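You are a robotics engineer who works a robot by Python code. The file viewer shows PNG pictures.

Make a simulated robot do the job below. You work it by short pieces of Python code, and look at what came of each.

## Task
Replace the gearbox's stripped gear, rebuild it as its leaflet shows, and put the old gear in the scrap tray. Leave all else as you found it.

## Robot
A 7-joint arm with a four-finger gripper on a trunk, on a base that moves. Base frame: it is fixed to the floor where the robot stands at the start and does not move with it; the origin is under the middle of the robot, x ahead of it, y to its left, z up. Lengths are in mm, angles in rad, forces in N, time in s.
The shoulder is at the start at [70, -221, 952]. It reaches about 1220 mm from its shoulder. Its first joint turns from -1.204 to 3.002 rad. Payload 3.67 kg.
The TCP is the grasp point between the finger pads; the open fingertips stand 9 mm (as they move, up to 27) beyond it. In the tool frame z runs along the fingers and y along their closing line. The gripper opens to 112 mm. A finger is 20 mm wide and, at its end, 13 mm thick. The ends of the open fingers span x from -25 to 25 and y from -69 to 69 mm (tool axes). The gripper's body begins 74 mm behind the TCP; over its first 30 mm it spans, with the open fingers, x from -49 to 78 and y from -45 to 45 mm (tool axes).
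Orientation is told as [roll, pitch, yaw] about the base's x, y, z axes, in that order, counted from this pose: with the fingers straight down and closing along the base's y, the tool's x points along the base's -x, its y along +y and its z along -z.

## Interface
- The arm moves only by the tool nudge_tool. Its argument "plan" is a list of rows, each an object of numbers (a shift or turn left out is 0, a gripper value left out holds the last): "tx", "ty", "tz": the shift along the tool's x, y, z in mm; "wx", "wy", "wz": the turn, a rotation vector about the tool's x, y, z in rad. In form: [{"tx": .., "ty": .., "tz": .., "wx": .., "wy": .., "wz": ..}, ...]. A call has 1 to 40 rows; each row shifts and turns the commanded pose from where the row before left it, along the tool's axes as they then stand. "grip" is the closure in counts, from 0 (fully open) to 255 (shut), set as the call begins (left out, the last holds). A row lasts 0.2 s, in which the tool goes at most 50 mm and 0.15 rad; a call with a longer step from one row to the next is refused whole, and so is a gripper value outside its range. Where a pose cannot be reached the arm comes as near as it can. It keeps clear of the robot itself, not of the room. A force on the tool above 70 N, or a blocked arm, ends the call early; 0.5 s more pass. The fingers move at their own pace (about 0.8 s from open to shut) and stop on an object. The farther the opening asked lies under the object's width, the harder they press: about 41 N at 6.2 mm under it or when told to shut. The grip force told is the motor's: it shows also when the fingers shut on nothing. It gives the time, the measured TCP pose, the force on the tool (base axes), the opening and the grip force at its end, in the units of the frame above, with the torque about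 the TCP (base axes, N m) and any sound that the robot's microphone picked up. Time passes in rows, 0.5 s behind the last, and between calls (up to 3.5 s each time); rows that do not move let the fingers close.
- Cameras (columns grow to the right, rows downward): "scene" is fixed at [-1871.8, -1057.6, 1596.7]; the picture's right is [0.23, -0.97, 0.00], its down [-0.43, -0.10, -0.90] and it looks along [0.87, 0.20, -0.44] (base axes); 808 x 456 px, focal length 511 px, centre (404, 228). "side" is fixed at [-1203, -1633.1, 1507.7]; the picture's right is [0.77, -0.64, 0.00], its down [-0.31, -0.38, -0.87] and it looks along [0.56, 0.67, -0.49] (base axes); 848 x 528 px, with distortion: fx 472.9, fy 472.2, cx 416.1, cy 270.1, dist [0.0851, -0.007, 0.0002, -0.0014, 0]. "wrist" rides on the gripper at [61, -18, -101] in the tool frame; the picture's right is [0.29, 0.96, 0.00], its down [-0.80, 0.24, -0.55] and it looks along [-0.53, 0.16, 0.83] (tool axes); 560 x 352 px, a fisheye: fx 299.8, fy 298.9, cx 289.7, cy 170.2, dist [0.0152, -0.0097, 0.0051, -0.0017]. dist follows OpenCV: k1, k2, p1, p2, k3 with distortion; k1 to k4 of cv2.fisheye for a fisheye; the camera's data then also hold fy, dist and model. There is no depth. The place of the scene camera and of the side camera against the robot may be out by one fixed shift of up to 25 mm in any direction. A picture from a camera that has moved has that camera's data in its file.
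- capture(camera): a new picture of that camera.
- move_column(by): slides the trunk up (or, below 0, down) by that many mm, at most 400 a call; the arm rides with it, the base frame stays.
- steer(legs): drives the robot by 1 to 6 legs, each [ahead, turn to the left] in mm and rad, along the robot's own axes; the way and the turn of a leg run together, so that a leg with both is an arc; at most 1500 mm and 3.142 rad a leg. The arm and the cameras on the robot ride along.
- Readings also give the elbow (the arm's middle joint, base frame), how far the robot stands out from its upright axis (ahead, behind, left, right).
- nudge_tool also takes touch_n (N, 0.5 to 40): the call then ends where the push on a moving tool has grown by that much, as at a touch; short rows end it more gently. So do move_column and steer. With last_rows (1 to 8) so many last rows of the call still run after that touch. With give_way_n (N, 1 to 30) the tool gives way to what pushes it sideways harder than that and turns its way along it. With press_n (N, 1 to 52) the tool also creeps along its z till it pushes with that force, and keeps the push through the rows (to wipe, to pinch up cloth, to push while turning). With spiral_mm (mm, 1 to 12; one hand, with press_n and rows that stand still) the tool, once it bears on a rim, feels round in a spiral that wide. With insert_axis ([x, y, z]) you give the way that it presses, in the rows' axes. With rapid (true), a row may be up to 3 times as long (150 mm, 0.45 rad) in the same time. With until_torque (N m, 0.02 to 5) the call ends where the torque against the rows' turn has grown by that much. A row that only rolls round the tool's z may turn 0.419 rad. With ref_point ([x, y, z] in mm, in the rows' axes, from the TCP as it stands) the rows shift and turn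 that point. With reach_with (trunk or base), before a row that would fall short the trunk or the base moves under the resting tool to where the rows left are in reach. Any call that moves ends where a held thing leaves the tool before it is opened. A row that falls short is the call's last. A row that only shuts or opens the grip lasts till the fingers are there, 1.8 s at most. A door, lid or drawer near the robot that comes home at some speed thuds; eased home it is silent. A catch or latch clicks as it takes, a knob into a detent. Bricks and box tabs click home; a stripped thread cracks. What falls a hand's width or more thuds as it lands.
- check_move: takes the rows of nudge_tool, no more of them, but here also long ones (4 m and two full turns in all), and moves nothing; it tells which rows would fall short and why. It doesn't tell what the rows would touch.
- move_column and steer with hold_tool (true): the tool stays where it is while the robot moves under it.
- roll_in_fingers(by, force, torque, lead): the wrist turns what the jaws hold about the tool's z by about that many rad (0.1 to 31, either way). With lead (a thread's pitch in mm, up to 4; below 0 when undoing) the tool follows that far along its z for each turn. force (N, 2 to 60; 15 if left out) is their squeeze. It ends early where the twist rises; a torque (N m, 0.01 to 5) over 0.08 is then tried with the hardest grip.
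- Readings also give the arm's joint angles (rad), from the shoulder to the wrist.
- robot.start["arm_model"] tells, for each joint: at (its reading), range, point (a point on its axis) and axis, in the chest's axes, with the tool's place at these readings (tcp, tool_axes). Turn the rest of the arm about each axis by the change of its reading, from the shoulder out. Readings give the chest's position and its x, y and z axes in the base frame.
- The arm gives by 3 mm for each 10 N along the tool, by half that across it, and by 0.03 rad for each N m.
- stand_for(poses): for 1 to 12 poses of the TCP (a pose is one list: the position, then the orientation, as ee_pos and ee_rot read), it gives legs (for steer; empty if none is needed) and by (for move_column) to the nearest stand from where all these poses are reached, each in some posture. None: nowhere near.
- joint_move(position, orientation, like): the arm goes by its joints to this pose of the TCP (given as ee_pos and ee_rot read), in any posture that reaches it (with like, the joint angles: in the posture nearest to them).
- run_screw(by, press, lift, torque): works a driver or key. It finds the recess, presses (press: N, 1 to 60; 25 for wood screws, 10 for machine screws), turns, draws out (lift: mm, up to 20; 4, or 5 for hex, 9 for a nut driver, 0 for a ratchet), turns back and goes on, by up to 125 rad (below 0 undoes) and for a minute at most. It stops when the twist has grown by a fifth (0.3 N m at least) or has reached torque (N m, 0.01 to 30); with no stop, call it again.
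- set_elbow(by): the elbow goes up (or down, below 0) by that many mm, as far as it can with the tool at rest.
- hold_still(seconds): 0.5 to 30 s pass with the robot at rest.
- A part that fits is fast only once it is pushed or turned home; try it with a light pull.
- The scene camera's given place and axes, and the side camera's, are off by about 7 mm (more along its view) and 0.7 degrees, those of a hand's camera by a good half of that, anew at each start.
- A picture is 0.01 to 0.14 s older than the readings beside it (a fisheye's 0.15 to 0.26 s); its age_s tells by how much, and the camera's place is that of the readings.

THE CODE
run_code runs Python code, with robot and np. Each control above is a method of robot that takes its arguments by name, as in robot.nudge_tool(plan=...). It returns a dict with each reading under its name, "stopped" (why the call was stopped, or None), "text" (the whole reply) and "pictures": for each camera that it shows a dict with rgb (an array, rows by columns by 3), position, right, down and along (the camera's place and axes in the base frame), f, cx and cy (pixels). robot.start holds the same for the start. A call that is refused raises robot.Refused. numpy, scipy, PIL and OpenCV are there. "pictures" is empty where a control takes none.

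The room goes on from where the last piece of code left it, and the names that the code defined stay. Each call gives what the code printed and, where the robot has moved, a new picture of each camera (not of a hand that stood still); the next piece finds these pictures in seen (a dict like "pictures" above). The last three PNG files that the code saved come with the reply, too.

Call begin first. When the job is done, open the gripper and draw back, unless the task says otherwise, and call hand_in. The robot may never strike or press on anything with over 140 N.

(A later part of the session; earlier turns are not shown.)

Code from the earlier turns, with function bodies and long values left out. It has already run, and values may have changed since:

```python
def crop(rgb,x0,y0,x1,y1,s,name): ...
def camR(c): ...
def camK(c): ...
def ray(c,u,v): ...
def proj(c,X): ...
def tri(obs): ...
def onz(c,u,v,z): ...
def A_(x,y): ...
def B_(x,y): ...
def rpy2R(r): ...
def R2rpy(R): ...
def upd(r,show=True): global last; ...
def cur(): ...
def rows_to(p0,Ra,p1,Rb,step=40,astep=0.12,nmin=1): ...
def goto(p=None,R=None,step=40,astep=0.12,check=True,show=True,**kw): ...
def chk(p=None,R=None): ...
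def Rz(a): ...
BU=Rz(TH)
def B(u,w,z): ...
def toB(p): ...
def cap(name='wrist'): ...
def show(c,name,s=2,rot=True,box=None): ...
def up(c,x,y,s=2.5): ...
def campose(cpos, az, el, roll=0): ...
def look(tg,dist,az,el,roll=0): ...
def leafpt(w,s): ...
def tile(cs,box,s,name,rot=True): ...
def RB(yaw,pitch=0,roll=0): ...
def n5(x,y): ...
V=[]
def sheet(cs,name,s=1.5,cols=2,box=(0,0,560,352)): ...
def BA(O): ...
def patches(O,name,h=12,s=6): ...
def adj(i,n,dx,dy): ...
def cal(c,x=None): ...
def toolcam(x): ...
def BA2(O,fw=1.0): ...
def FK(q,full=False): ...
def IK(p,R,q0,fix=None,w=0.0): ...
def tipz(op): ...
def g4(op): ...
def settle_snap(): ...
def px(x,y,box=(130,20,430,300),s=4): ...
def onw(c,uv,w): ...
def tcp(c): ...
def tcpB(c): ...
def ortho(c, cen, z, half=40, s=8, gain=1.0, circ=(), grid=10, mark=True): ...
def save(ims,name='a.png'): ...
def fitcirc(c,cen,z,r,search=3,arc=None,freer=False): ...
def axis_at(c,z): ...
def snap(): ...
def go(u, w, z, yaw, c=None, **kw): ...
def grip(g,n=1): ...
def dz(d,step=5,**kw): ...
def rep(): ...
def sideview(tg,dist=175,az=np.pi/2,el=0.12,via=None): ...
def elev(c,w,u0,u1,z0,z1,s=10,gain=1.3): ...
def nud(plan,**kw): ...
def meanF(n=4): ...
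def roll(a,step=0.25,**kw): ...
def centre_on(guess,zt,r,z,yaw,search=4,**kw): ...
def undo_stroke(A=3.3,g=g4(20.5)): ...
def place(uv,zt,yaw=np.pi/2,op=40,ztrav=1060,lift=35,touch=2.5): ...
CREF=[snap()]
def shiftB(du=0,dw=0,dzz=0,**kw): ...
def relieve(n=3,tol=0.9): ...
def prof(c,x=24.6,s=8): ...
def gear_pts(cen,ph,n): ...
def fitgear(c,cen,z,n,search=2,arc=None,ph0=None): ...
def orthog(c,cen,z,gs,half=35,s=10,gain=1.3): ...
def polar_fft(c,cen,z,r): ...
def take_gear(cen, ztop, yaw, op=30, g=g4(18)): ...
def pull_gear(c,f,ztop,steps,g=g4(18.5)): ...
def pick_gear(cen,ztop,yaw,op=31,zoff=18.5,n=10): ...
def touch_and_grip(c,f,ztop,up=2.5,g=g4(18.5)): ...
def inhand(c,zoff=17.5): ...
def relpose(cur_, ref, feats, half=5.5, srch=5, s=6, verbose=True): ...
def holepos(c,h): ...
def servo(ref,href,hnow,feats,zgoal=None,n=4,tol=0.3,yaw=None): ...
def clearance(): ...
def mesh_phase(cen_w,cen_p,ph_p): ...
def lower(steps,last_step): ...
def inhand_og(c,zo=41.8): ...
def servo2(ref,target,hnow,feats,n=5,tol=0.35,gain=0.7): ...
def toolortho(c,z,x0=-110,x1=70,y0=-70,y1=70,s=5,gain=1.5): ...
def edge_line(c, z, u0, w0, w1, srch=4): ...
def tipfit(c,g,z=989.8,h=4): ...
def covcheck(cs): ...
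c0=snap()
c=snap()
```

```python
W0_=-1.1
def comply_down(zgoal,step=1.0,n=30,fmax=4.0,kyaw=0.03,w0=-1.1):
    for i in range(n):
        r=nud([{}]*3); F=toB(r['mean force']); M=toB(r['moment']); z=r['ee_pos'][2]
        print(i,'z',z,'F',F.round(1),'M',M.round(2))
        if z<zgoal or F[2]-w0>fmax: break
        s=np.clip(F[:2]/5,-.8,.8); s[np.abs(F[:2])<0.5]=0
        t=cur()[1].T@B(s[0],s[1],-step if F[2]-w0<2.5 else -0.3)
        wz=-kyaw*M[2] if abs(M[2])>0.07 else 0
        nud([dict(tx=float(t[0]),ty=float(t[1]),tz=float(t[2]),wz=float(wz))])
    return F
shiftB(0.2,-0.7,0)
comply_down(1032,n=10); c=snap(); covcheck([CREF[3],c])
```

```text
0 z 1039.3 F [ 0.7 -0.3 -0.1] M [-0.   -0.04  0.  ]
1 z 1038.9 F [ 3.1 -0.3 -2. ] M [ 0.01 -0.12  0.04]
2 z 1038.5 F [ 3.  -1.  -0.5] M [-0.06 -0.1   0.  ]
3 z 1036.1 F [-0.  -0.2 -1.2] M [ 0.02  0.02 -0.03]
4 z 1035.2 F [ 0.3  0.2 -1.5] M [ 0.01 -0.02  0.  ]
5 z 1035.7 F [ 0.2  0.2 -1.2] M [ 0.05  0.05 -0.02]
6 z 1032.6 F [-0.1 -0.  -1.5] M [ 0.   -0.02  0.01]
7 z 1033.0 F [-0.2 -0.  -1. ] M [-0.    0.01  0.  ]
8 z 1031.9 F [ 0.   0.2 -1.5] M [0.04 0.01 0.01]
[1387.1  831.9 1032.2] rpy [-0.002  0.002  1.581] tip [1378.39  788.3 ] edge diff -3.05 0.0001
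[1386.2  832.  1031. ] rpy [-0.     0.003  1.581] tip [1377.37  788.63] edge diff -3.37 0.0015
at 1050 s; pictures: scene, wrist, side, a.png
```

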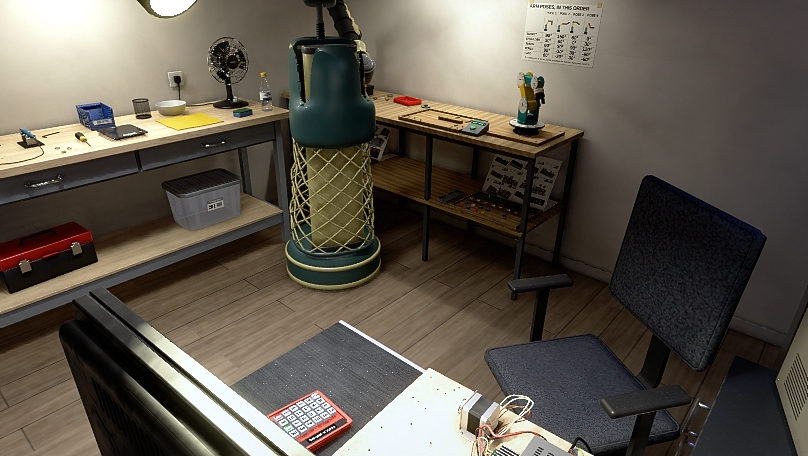

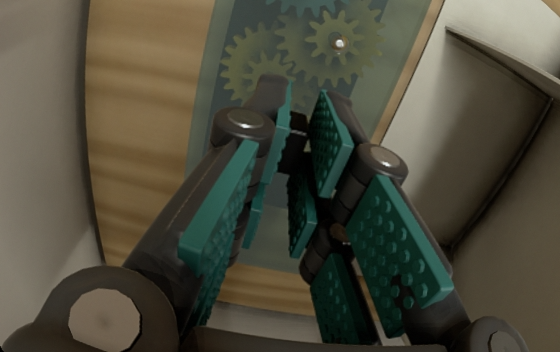

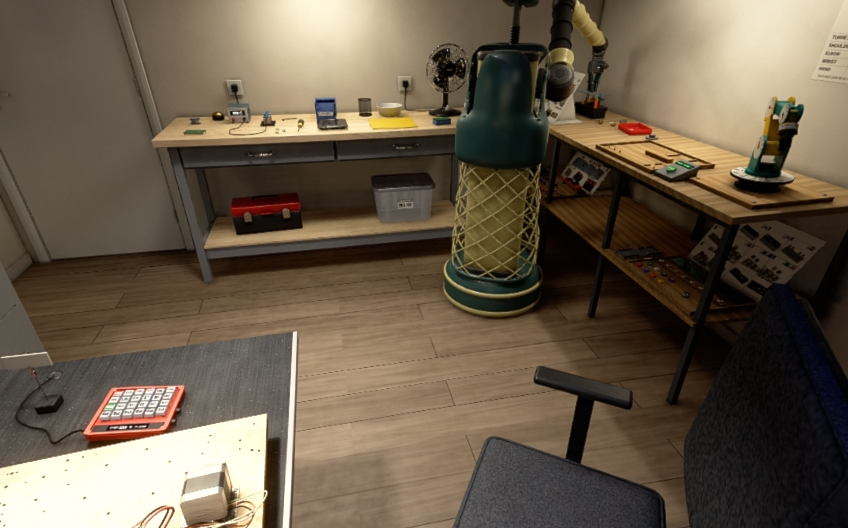

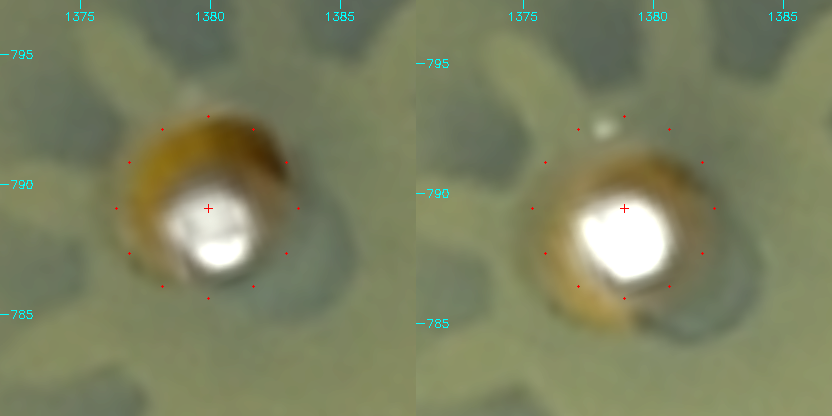

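```python
comply_down(1015,step=1.2,n=16); c=snap(); covcheck([CREF[0],c])
```

```text
0 z 1031.9 F [ 0.3  0.2 -1.2] M [0.04 0.01 0.04]
1 z 1030.9 F [-0.1  0.2 -1.3] M [-0.02 -0.01 -0.02]
2 z 1028.8 F [-1.   0.1 -1.4] M [-0.03  0.03  0.05]
3 z 1028.8 F [ 0.1 -0.1 -1.2] M [0.02 0.01 0.01]
4 z 1025.6 F [-0.4  0.  -1.2] M [0.02 0.03 0.  ]
5 z 1025.8 F [-0.3 -0.1 -1.2] M [-0.04  0.01 -0.06]
6 z 1025.4 F [-1.4 -0.2 -1. ] M [0.03 0.04 0.03]
7 z 1022.2 F [-0.4 -0.2 -0.8] M [0.01 0.07 0.04]
8 z 1022.2 F [-0.1  0.2 -0.9] M [-0.02 -0.    0.  ]
9 z 1020.1 F [-1.   0.  -1.3] M [0.02 0.02 0.01]
10 z 1019.8 F [ 0.   0.2 -1.3] M [-0.03  0.01 -0.01]
11 z 1020.0 F [-0.3  0.4  0.9] M [-0.07  0.06  0.  ]
12 z 1020.0 F [-0.6  0.1  3.1] M [ 0.03  0.07 -0.03]
[1387.   831.6 1020.9] rpy [-0.001  0.006  1.585] tip [1378.73  788.05] edge diff -2.96 0.0008
[1386.4  833.7 1020.2] rpy [-0.    -0.     1.581] tip [1378.88  789.55] edge diff -3.94 0.0022
at 1066 s; pictures: scene, wrist, side, a.png
```

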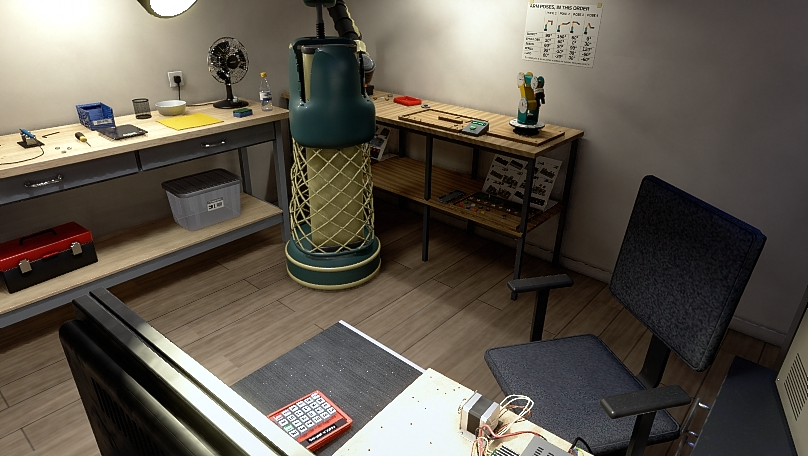

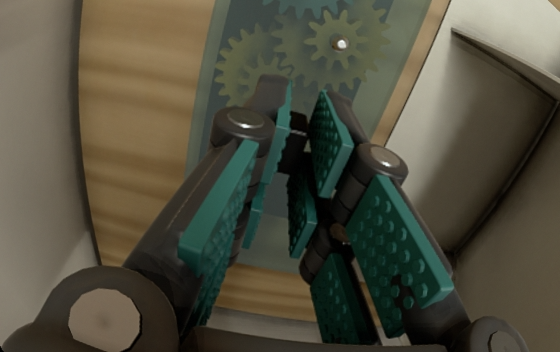

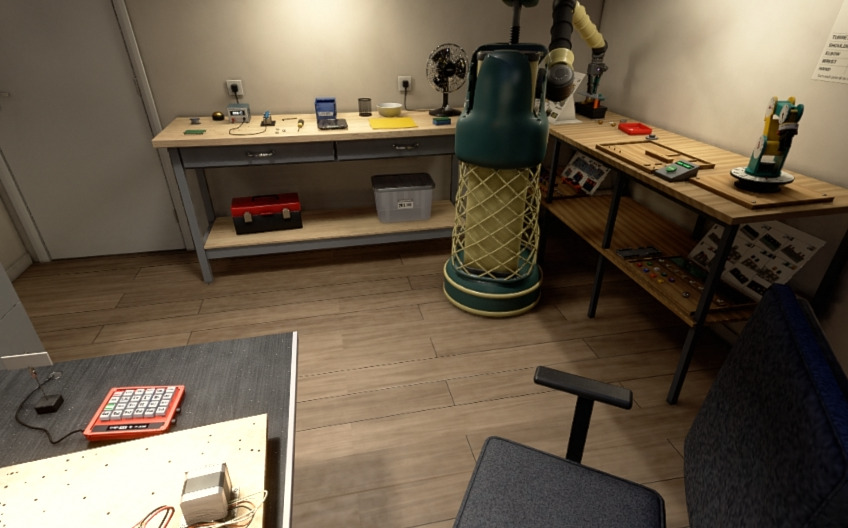

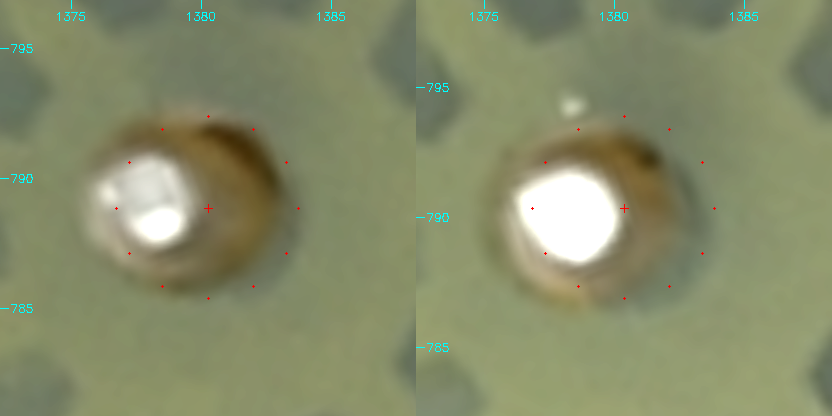

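```python
for i,c in enumerate(V):
    try: print(i,tcpB(c).round(1),R2rpy(BU.T@tcp(c)[1]).round(2))
    except Exception as e: print(i,'?',e)
```

```text
0 [1387.9  762.9 1111.8] [-0.    0.    1.57]
1 [1400.   729.9 1070.3] [-0.    0.    1.57]
2 [1392.9  759.9 1079.1] [ 0.   -0.01  2.38]
3 [1430.7  788.8 1088.6] [-0.    0.01  3.14]
4 [1401.7  859.  1088.6] [ 0.01 -0.   -2.82]
5 [1390.4  800.8 1080.7] [ 0.   -0.    0.77]
6 [1380.4  799.6 1109.7] [ 0. -0.  0.]
7 [1399.8  699.9 1070.6] [-0.   -0.45  1.27]
8 [1400.4  821.6 1079.2] [0.   0.3  1.57]
9 [1418.8  778.5 1082.6] [-0.3   0.    1.58]
10 [1328.9  402.6 1120. ] [-0.   0.   0.6]
11 [1229.7   48.7 1098.8] [ 0.   0.  -0.3]
12 [1399.9  581.9 1098.6] [-0.    0.    1.57]
13 [1399.4  581.8 1099. ] [-0.    0.    1.57]
14 [1399.7  582.1 1100.1] [0.   0.   1.57]
15 [1400.2  581.9 1098.2] [0.   0.   1.57]
16 [1398.   582.6 1099.7] [-0.   -0.    1.57]
17 [1398.3  582.4 1099.4] [ 0.   -0.    1.57]
18 [1399.4  581.7 1099.7] [-0.01  0.    1.57]
19 [1400.3  742.2 1091.1] [ 0.   -0.    1.57]
20 [1387.6  678.5  994.4] [ 0.33 -0.82  1.14]
21 [1408.7  759.8 1040.8] [-0.   0.   0.7]
22 [1408.2  759.3 1018.9] [ 0.  -0.   0.7]
23 [1408.   759.4 1018.6] [ 0.  -0.   0.7]
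24 [1408.4  759.3 1025.6] [ 0.  -0.   0.7]
25 [1406.7  760.4 1069.4] [ 0.  -0.   0.7]
26 [1490.2  605.   891. ] [-0.01 -0.    1.57]
27 [1488.2  604.8  931.7] [-0.   -0.    1.57]
28 [1367.9  725.  1040.4] [0.01 0.   1.57]
29 [1367.4  723.8 1021.8] [-0.   -0.    1.57]
30 [1368.   723.  1020.6] [-0.   -0.    1.75]
31 [1362.3  719.9 1023.1] [-0.   -0.    2.15]
32 [1362.3  717.9 1058.4] [-0.   -0.    2.15]
33 [1385.7  741.1 1073.5] [-0.    0.    1.57]
34 [1388.3  675.3  994.9] [ 0.32 -0.81  1.14]
35 [1365.1  719.1 1045.6] [0.   0.   0.59]
36 [1364.1  721.7 1034.6] [-0.   0.   0.6]
37 [1362.5  720.9 1021.1] [ 0.  -0.   0.6]
38 [1362.3  719.8 1023.4] [ 0.  -0.   0.6]
39 [1363.6  719.8 1027.8] [-0.    0.01 -2.38]
40 [1385.6  533.1  888.3] [0.   0.   1.57]
41 [1385.9  534.2  922.2] [0.   0.   1.57]
42 [1417.4  916.4 1044. ] [ 0.  -0.   0.6]
43 [1415.1  921.5 1036. ] [ 0.  -0.   0.6]
44 [1414.1  921.8 1020.5] [0.   0.01 0.61]
45 [1415.2  921.8 1018.3] [-0.    0.01  0.61]
46 [1417.5  919.9 1028.1] [-0.   -0.   -2.37]
47 [1349.6  612.   887.9] [0.   0.   1.57]
48 [1348.7  611.1  924.6] [0.   0.   1.57]
49 [1364.2  721.8 1036.2] [ 0.   -0.    0.75]
50 [1363.6  720.2 1020.9] [-0.    0.    0.76]
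51 [1364.2  719.9 1012.4] [-0.   -0.    0.76]
52 [1363.3  720.1 1014.3] [-0.    0.    0.75]
53 [1363.9  719.7 1030.9] [-0.    0.    0.75]
54 [1458.8  538.1  887.7] [-0.    0.    1.57]
55 [1457.4  535.8  924.6] [-0.   -0.    1.57]
56 [1415.6  922.2 1037.5] [ 0.   -0.    0.74]
57 [1417.6  919.8 1019.4] [0.   0.   0.75]
58 [1416.2  919.8 1012.9] [-0.    0.    0.75]
59 [1416.8  920.7 1012.9] [ 0.01 -0.    0.76]
60 [1418.5  919.6 1030.8] [0.   0.   0.75]
61 [1418.   610.9  887.6] [0.   0.   1.57]
62 [1418.1  612.   923.9] [0.   0.   1.57]
63 [1387.1  791.2 1068.3] [-0.    0.    1.57]
64 [1387.8  834.  1046.4] [ 0.   -0.01  1.57]
65 [1388.1  832.2 1018.5] [-0.   -0.    1.58]
66 [1387.   831.6 1020.9] [-0.    0.01  1.58]
67 [1387.4  830.7 1021.5] [0.   0.   1.58]
68 [1387.1  831.7 1027.1] [-0.    0.    1.58]
69 [1387.1  831.9 1032.2] [-0.    0.    1.58]
70 [1388.1  830.5 1037.6] [-0.    0.    1.58]
71 [1387.6  831.4 1043.6] [-0.   -0.    1.58]
72 [1270.3  374.8  901.6] [ 0.   -0.    1.57]
73 [1270.6  373.2  931.3] [0.   0.   1.58]
74 [1383.2  771.6 1053.8] [-0.   -0.01  1.57]
75 [1389.2  850.6 1040.3] [0.   0.   1.57]
76 [1403.7  754.7 1045.6] [0.   0.   1.57]
77 [1404.3  757.1 1038.9] [0.   0.   0.66]
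78 [1402.5  758.  1007.4] [ 0.   -0.01  0.66]
79 [1402.6  756.  1008.8] [ 0.   -0.    0.66]
80 [1401.7  755.5 1036.5] [ 0.   -0.    0.66]
81 [1379.8  698.6 1106.5] [-0.    0.    1.58]
82 [1201.2  550.2  903.4] [ 0.   -0.    1.56]
83 [1200.4  550.7  938. ] [ 0.   -0.    1.57]
84 [1380.9  786.9 1031.3] [-0.    0.    1.57]
85 [1377.8  788.7 1031.8] [-0.   -0.    0.62]
86 [1375.4  787.1 1005.7] [-0.    0.    0.62]
87 [1377.3  787.   991.1] [-0.    0.    0.62]
88 [1376.3  787.   991.2] [-0.    0.    0.62]
89 [1376.8  788.4 1034.8] [-0.   -0.    0.62]
90 [1274.6  530.   897. ] [ 0.   -0.    1.58]
91 [1275.7  528.9  932.5] [ 0.   -0.    1.58]
92 [1395.2  822.  1025.5] [-0.   -0.01  1.57]
93 [1404.9  821.2 1031. ] [-0.    0.    0.54]
94 [1403.3  820.1  992. ] [-0.    0.    0.54]
95 [1401.3  819.7  980.9] [-0.   -0.    0.54]
96 [1402.5  821.2  981.4] [-0.   -0.    0.54]
97 [1402.8  819.8 1035.8] [-0.   -0.    0.54]
98 [1279.7  600.2  897.6] [0.   0.   1.57]
99 [1279.8  601.5  932.6] [0.   0.   1.57]
100 [1384.2  860.2 1025.2] [-0.   -0.    1.57]
101 [1379.   853.1 1029.6] [-0.   0.   0.8]
102 [1378.   854.2  984.2] [0.  0.  0.8]
103 [1378.8  851.9  969.6] [-0.   0.   0.8]
104 [1377.4  852.5  969.7] [0.  0.  0.8]
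105 [1378.9  853.  1036.3] [0.  0.  0.8]
106 [1415.8  224.8  896.3] [ 0.   -0.    0.39]
107 [1414.6  223.6  931.1] [0.  0.  0.4]
108 [1290.3   86.7  976.6] [-0.    0.01 -0.  ]
109 [1293.1   83.1  959.4] [-0.  -0.   0.9]
110 [1291.6   90.5  933.9] [ 0.   -0.    1.26]
111 [1293.9   86.9  904.4] [-0.    0.    1.26]
112 [1292.2   87.4  904.3] [-0.    0.    1.26]
113 [1290.9   86.9  906.1] [-0.    0.    1.26]
114 [1291.5   86.   946.6] [-0.    0.    1.26]
115 [1378.9  849.3 1037.1] [-0.    0.    0.74]
116 [1378.8  849.2 1037.2] [-0.    0.    0.74]
117 [1377.   852.2 1037.3] [0.   0.   0.74]
118 [1376.4  852.4 1037.2] [0.   0.   0.74]
119 [1378.1  853.7 1020.3] [-0.    0.    0.74]
120 [1375.8  852.5  982.9] [-0.    0.    0.75]
121 [1377.1  853.   969.8] [-0.    0.    0.75]
122 [1384.4  848.8 1026. ] [-0.   -0.    1.57]
123 [1279.9  601.2  930.6] [-0.    0.01  1.57]
124 [1281.9  599.8  898.8] [ 0.01 -0.    1.57]
125 [1281.6  599.4  894.9] [ 0.   -0.    1.57]
126 [1281.   600.5  897.8] [ 0.01 -0.    1.57]
127 [1280.5  601.   936.6] [ 0.   -0.    1.57]
128 [1401.5  821.4 1035.1] [ 0.01 -0.    0.53]
129 [1401.9  820.3 1035.2] [ 0.01 -0.    0.53]
130 [1400.8  819.7 1035.7] [ 0.01 -0.    0.53]
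131 [1403.3  821.9  982.4] [0.01 0.   0.53]
132 [1400.6  819.8  981.7] [0.01 0.   0.53]
133 [1395.9  820.5 1026.2] [0.   0.   1.57]
134 [1276.4  529.6  931.7] [0.   0.   1.57]
135 [1276.4  529.9  898.1] [-0.    0.    1.57]
136 [1275.   530.5  894.8] [-0.    0.    1.57]
137 [1275.2  529.8  898.1] [0.   0.   1.57]
138 [1275.8  531.2  936.9] [0.   0.   1.58]
139 [1378.3  787.2 1036. ] [-0.    0.    0.62]
140 [1375.8  788.  1035. ] [-0.    0.    0.62]
141 [1376.4  788.  1035.9] [0.   0.   0.62]
142 [1375.5  788.4 1033.5] [0.   0.   0.62]
143 [1377.1  788.1 1021.2] [-0.    0.    0.62]
144 [1376.4  788.3  992.7] [0.01 0.   0.69]
145 [1385.2  785.6 1032.8] [0.   0.   1.57]
146 [1403.5  756.3 1038.1] [-0.   -0.01  0.66]
147 [1201.7  551.1  946.3] [0.   0.   1.57]
148 [1201.1  549.9  902.2] [-0.   -0.    1.58]
149 [1199.8  549.5  943. ] [-0.01 -0.    1.58]
150 [1403.6  756.5 1039.5] [-0.    0.    0.76]
151 [1403.6  756.5 1039.5] [-0.    0.    0.76]
152 [1401.5  756.6 1040.7] [0.   0.01 0.76]
153 [1402.   755.7 1008.9] [-0.    0.    0.77]
154 [1388.1  775.3 1055.1] [-0.    0.    1.57]
155 [1388.9  829.  1044.9] [ 0.   -0.    1.58]
156 [1270.1  328.1  993.9] [0.   0.   1.57]
157 [1270.9  374.9  923.3] [0.   0.   1.56]
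158 [1271.4  375.   898.8] [0.   0.   1.57]
159 [1271.9  375.1  898.4] [0.   0.   1.58]
160 [1272.3  375.2  943.5] [0.   0.   1.57]
161 [1388.7  831.3 1046.2] [ 0.   -0.    1.58]
162 [1386.6  834.1 1044.6] [ 0.   -0.    1.58]
163 [1387.   833.7 1040.4] [0.   0.   1.58]
164 [1385.6  833.4 1041.3] [0.   0.   1.58]
165 [1385.7  833.8 1039.7] [0.   0.   1.58]
166 [1386.2  832.  1031. ] [-0.    0.    1.58]
167 [1386.4  833.7 1020.2] [-0.   -0.    1.58]
at 1066 s; pictures: none, as the robot has not moved
```

```python
print(meanF())
nud([{}]*2,grip=g4(30)); rep()
dz(22,5); c=snap(); print(tcpB(c))
dz(20,8); c2=snap()
sheet([V[64],c,V[63],c2],'a.png',1.6)
sheet([V[49],V[51],V[52],V[53],V[54],V[55]],'b.png',1.6)
```

```text
[-0.691  0.028  2.99 ]
B [1386.4  832.  1019.6] rpy [0.002 0.001 1.583] F [-0.7 -0.7  0.8] M [0.01 0.02 0.02] op 29.6 ff 0.0 elb 1462 ['mean force: [0.06, -0.32, -0.15]']
B [1387.2  832.7 1040.6] rpy [ 0.003 -0.002  1.579] F [0.7 0.  0.6] M [ 0.    0.04 -0.01] op 29.6 ff 0.0 elb 1473 
[1385.737  832.378 1038.645]
B [1387.6  831.8 1058.9] rpy [0.003 0.002 1.581] F [-0.1  0.  -0.3] M [ 0.02 -0.01 -0.01] op 29.6 ff 0.1 elb 1479
at 1072 s; pictures: scene, wrist, side, a.png, b.png
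```

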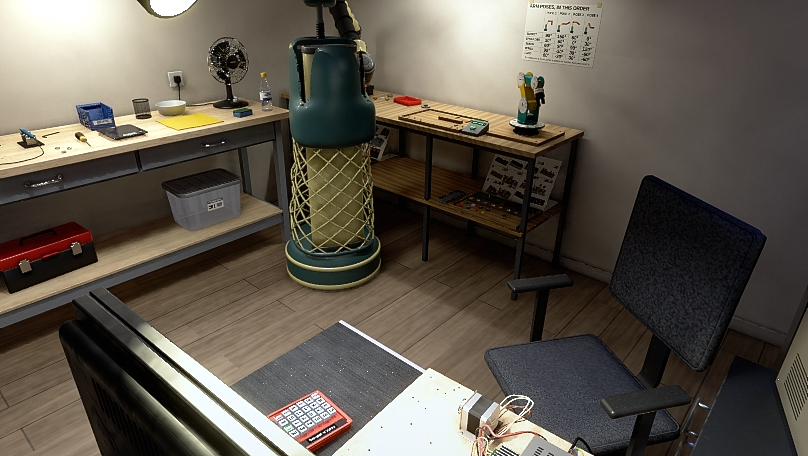

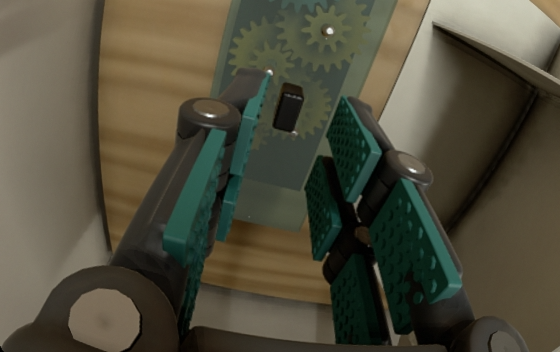

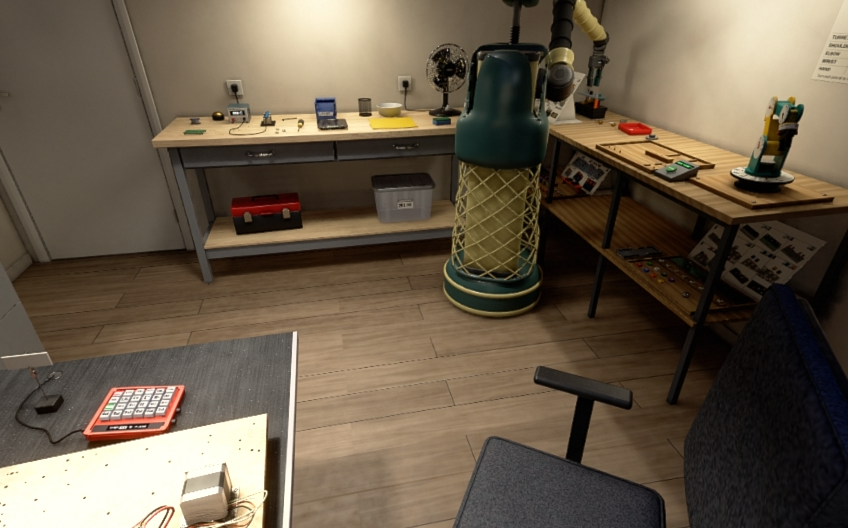

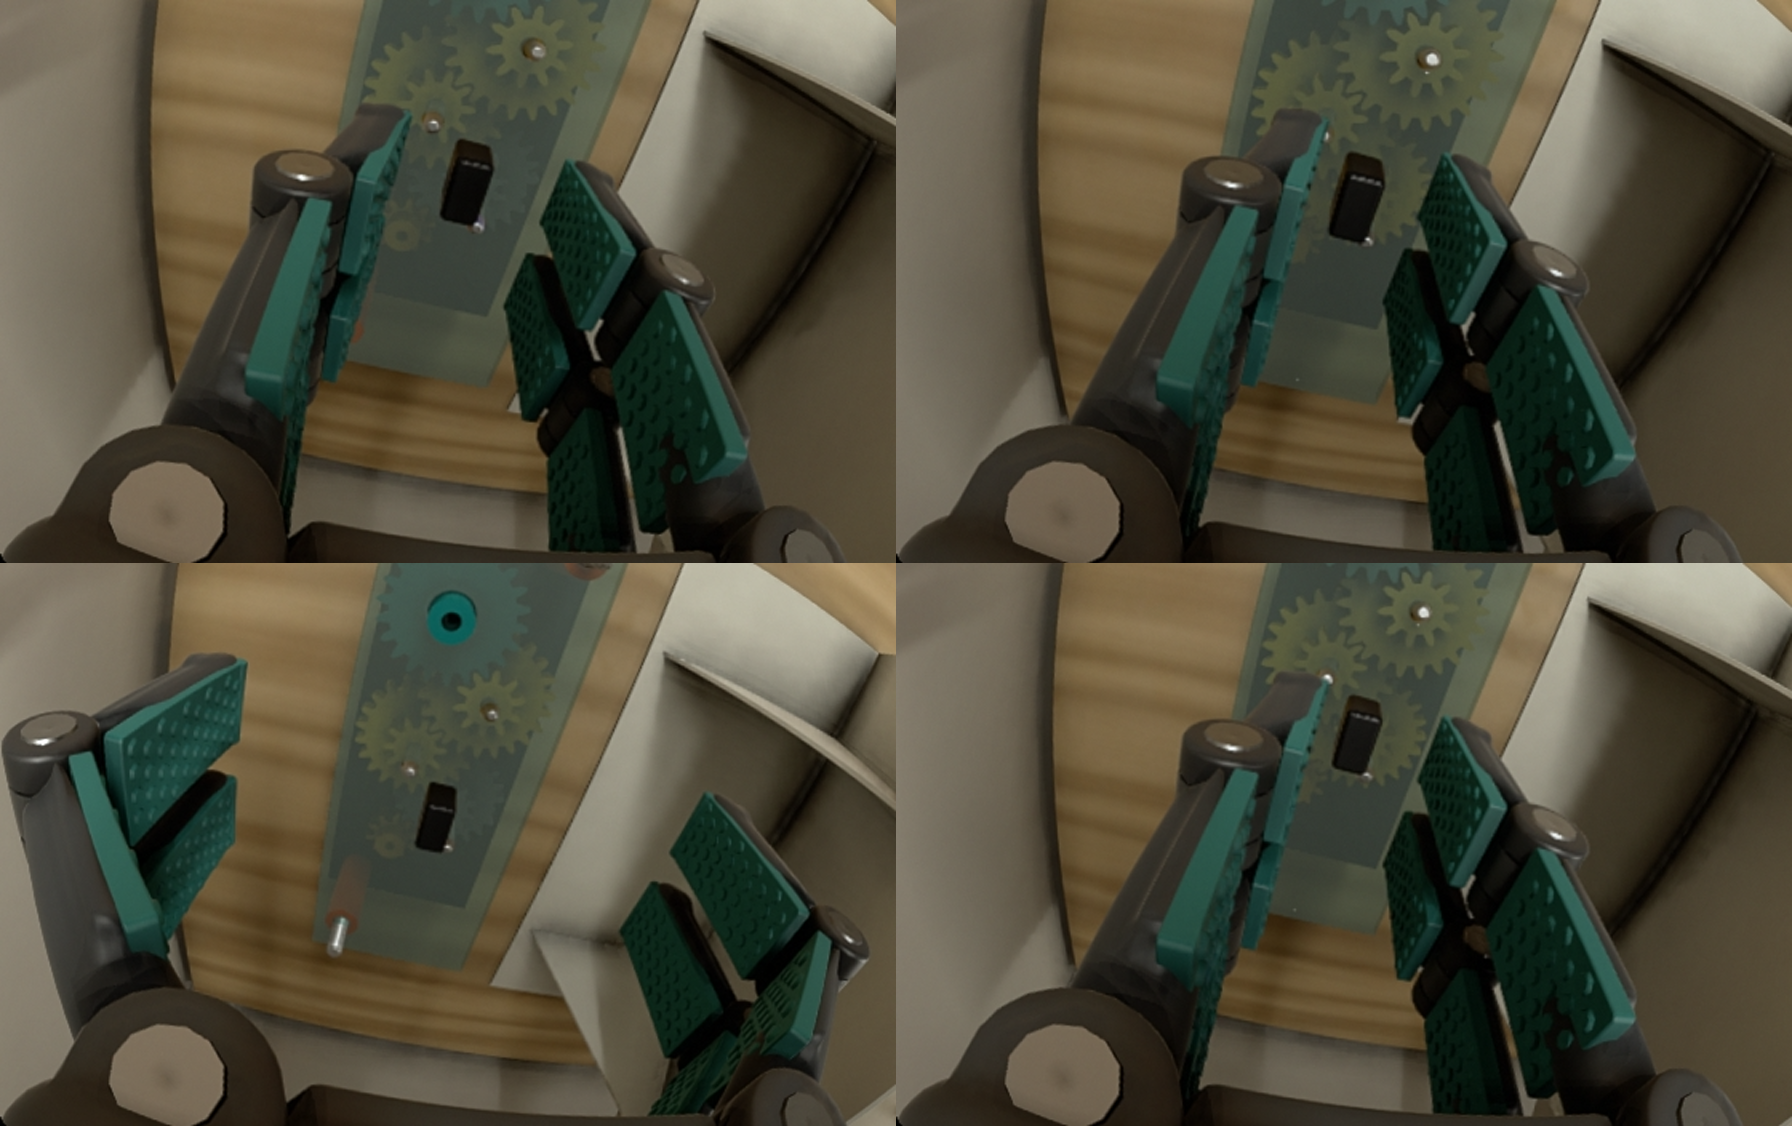

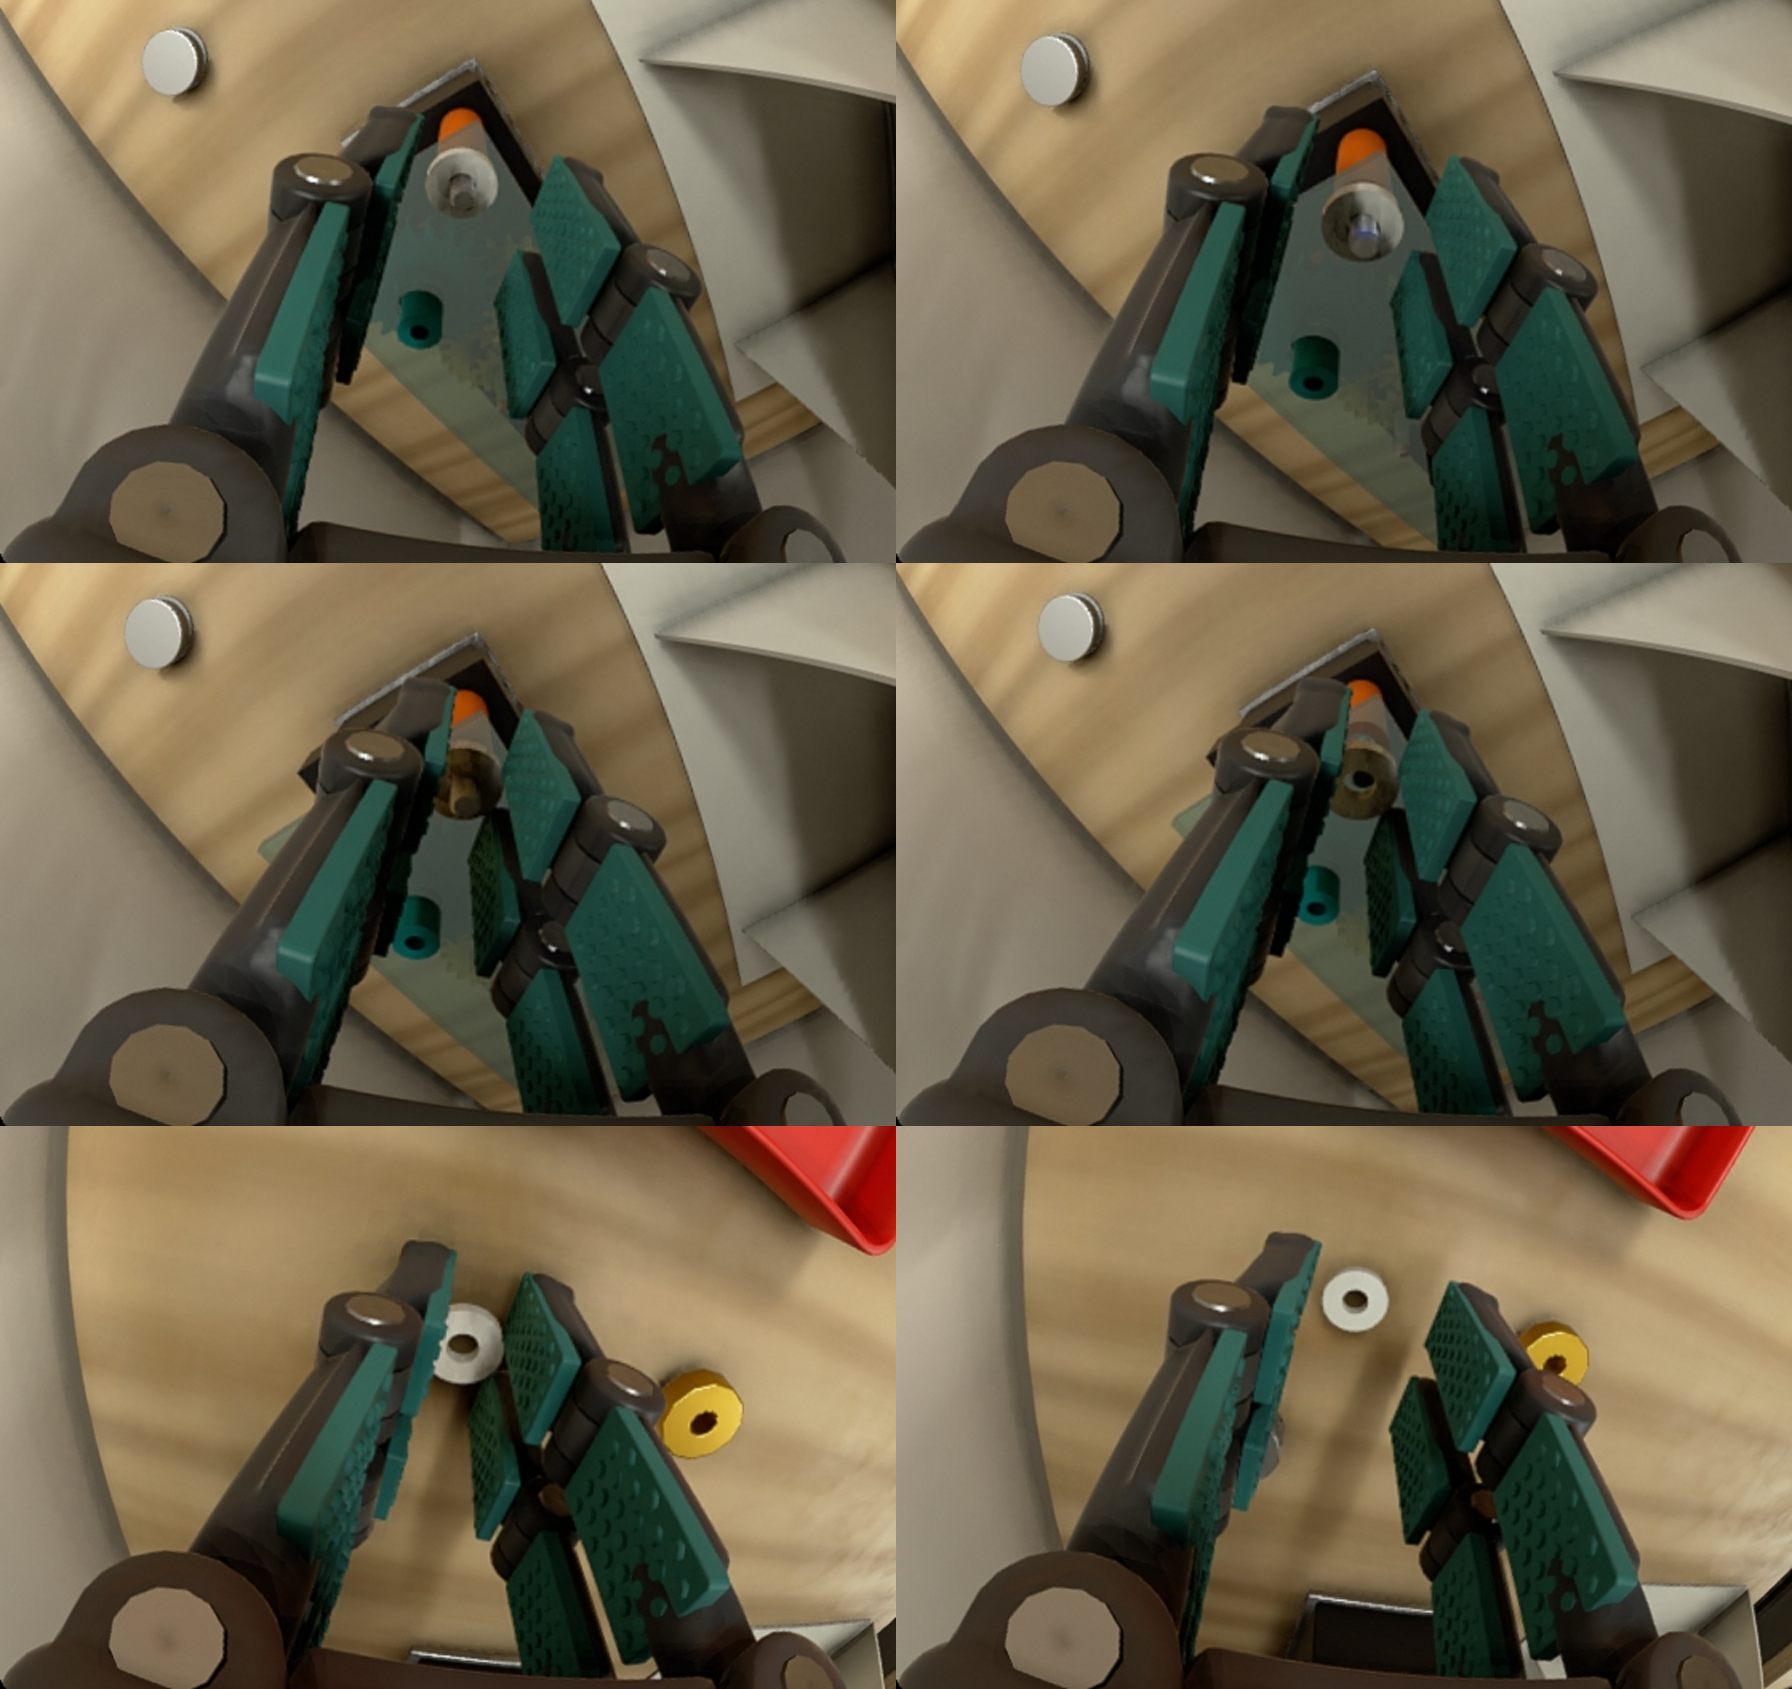

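```python
go(1390,720,1065,np.pi/2,show=False)
cs=sideview([1387,732,990])
e1=elev(V[34],725,1335,1440,965,1020,8); e2=elev(cs,725,1335,1440,965,1020,8)
save([e1,e2],'a.png')
sheet([V[34],cs],'b.png',1.7)
print(clearance())
```

```text
163
at 1082 s; pictures: scene, wrist, side, a.png, b.png
```

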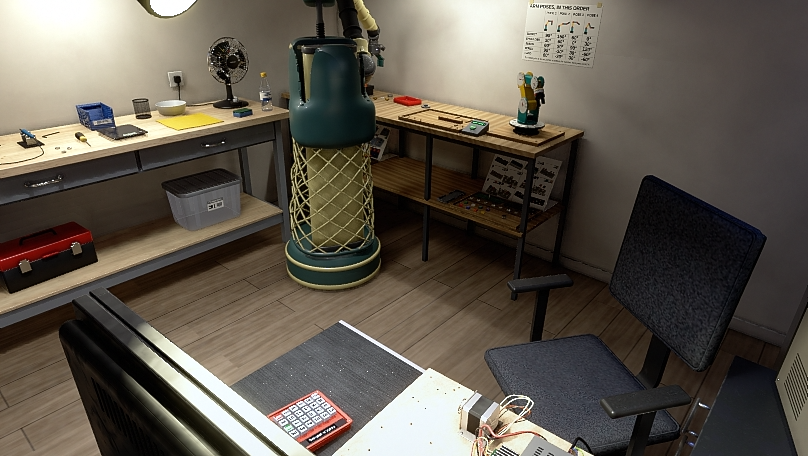

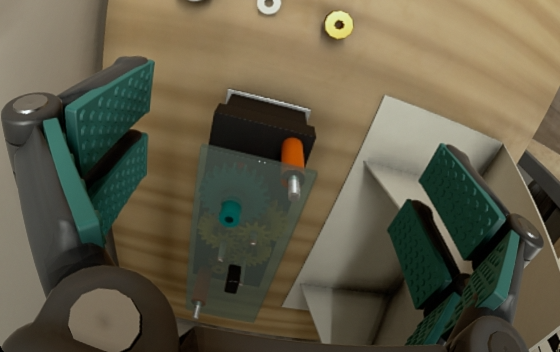

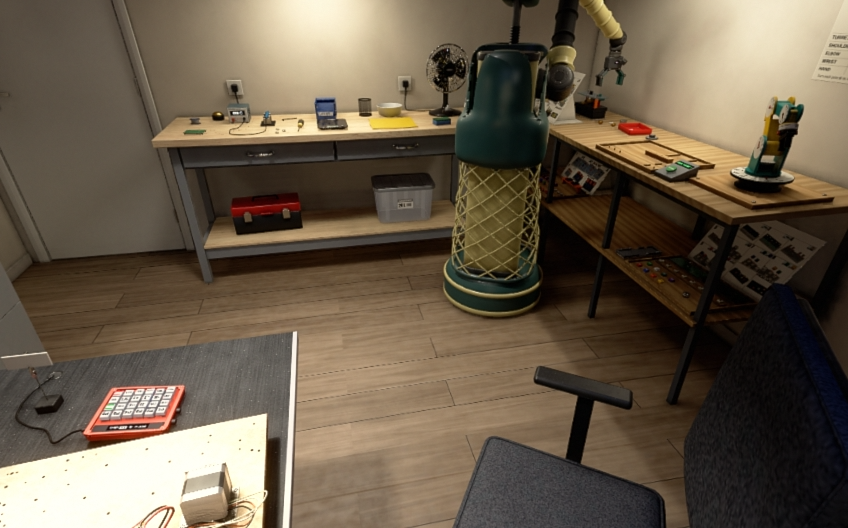

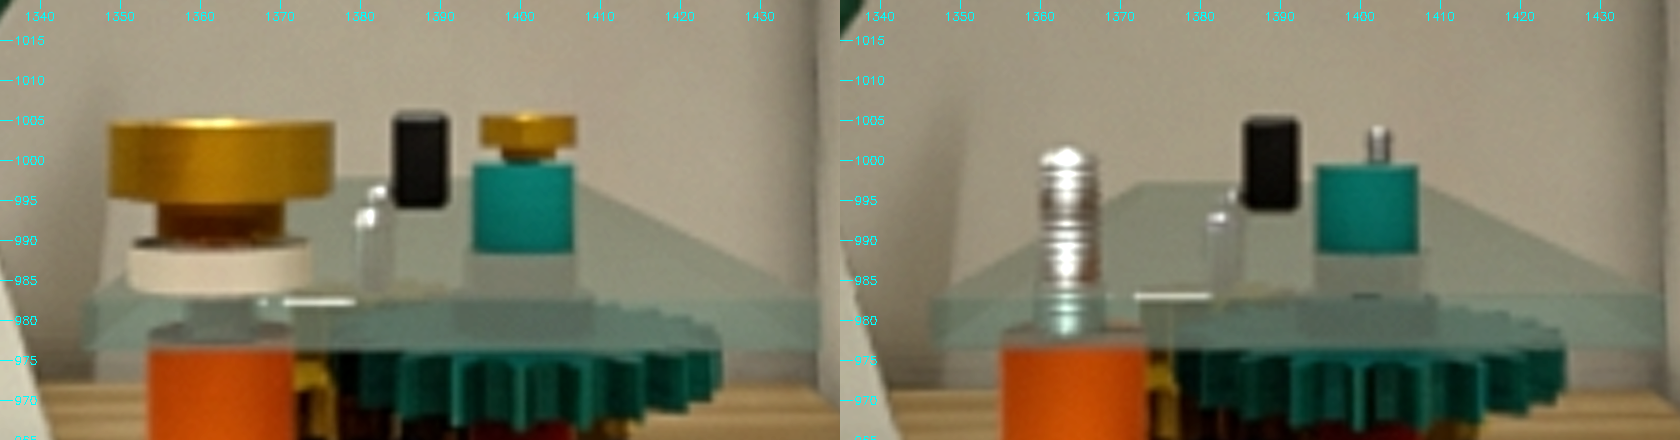

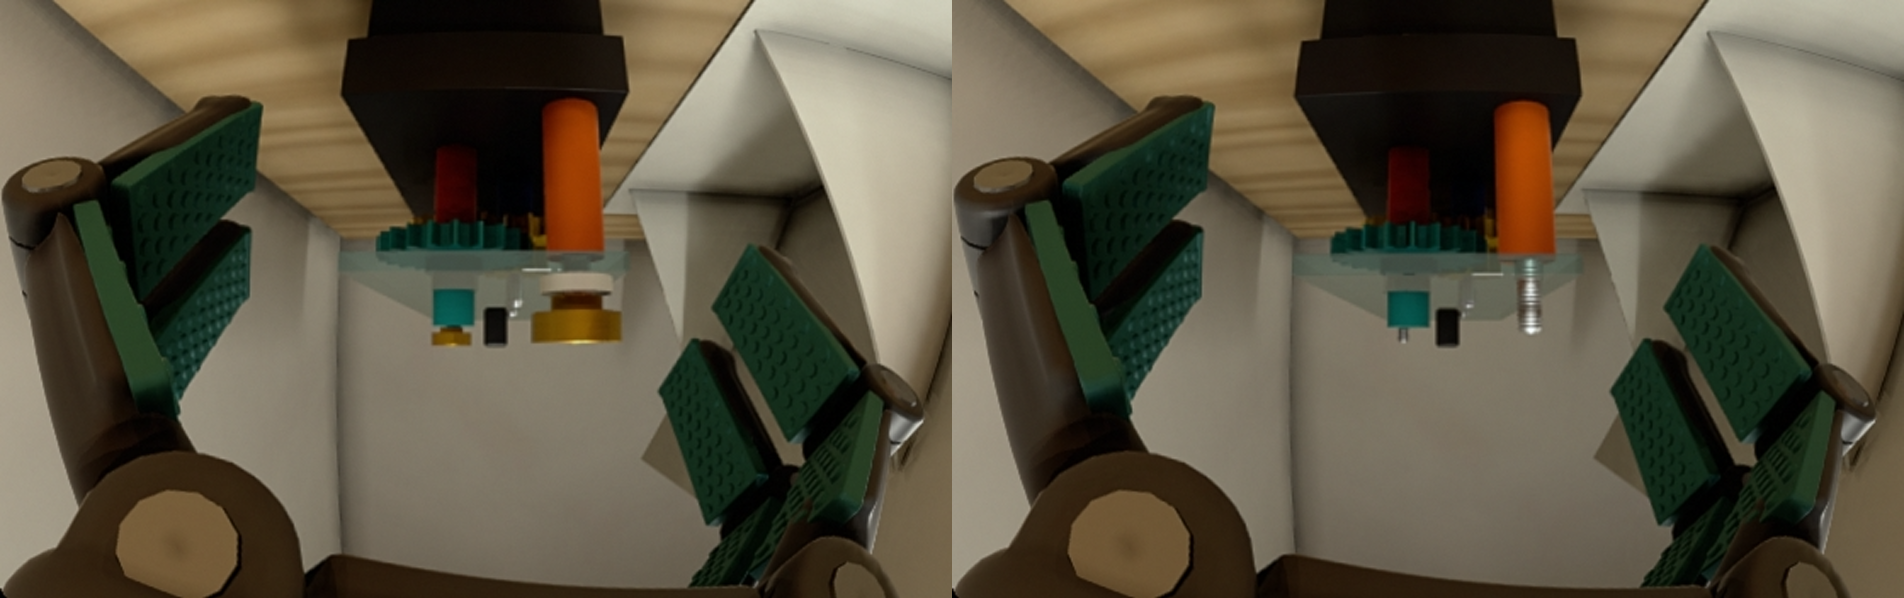

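```python
go(1415.8,921,1065,0.75,grip=g4(40),show=False); print(clearance())
go(1415.8,921,1034,0.75,step=10,show=False); refB=snap()
dz(30,15)
go(1363.6,720.2,1065,0.75,show=False)
go(1363.6,720.2,1034,0.75,step=10,show=False); refA=snap()
dz(30,15)
print(tcpB(refA),tcpB(refB))
save([ortho(refA,(1363.6,720.2),1001.5,18,20,1.5,circ=[(1363.6,720.2,4)]),ortho(refB,(1415.8,921),1001.5,18,20,1.5,circ=[(1415.8,921,4)])],'a.png')
sheet([refA,refB,V[53],V[60]],'b.png',1.7)
```

```text
196
B [1416.3  921.7 1063.3] rpy [0.001 0.001 0.746] F [ 0.9 -0.5 -0.1] M [-0.01  0.    0.02] op 39.7 ff 0.1 elb 1389 
B [1366.6  721.5 1064.5] rpy [ 0.001 -0.001  0.747] F [ 0.3 -0.5  0.4] M [ 0.02  0.   -0.02] op 39.7 ff 0.0 elb 1505 
[1367.327  721.919 1035.353] [1415.168  921.323 1033.077]
at 1092 s; pictures: scene, wrist, side, a.png, b.png
```

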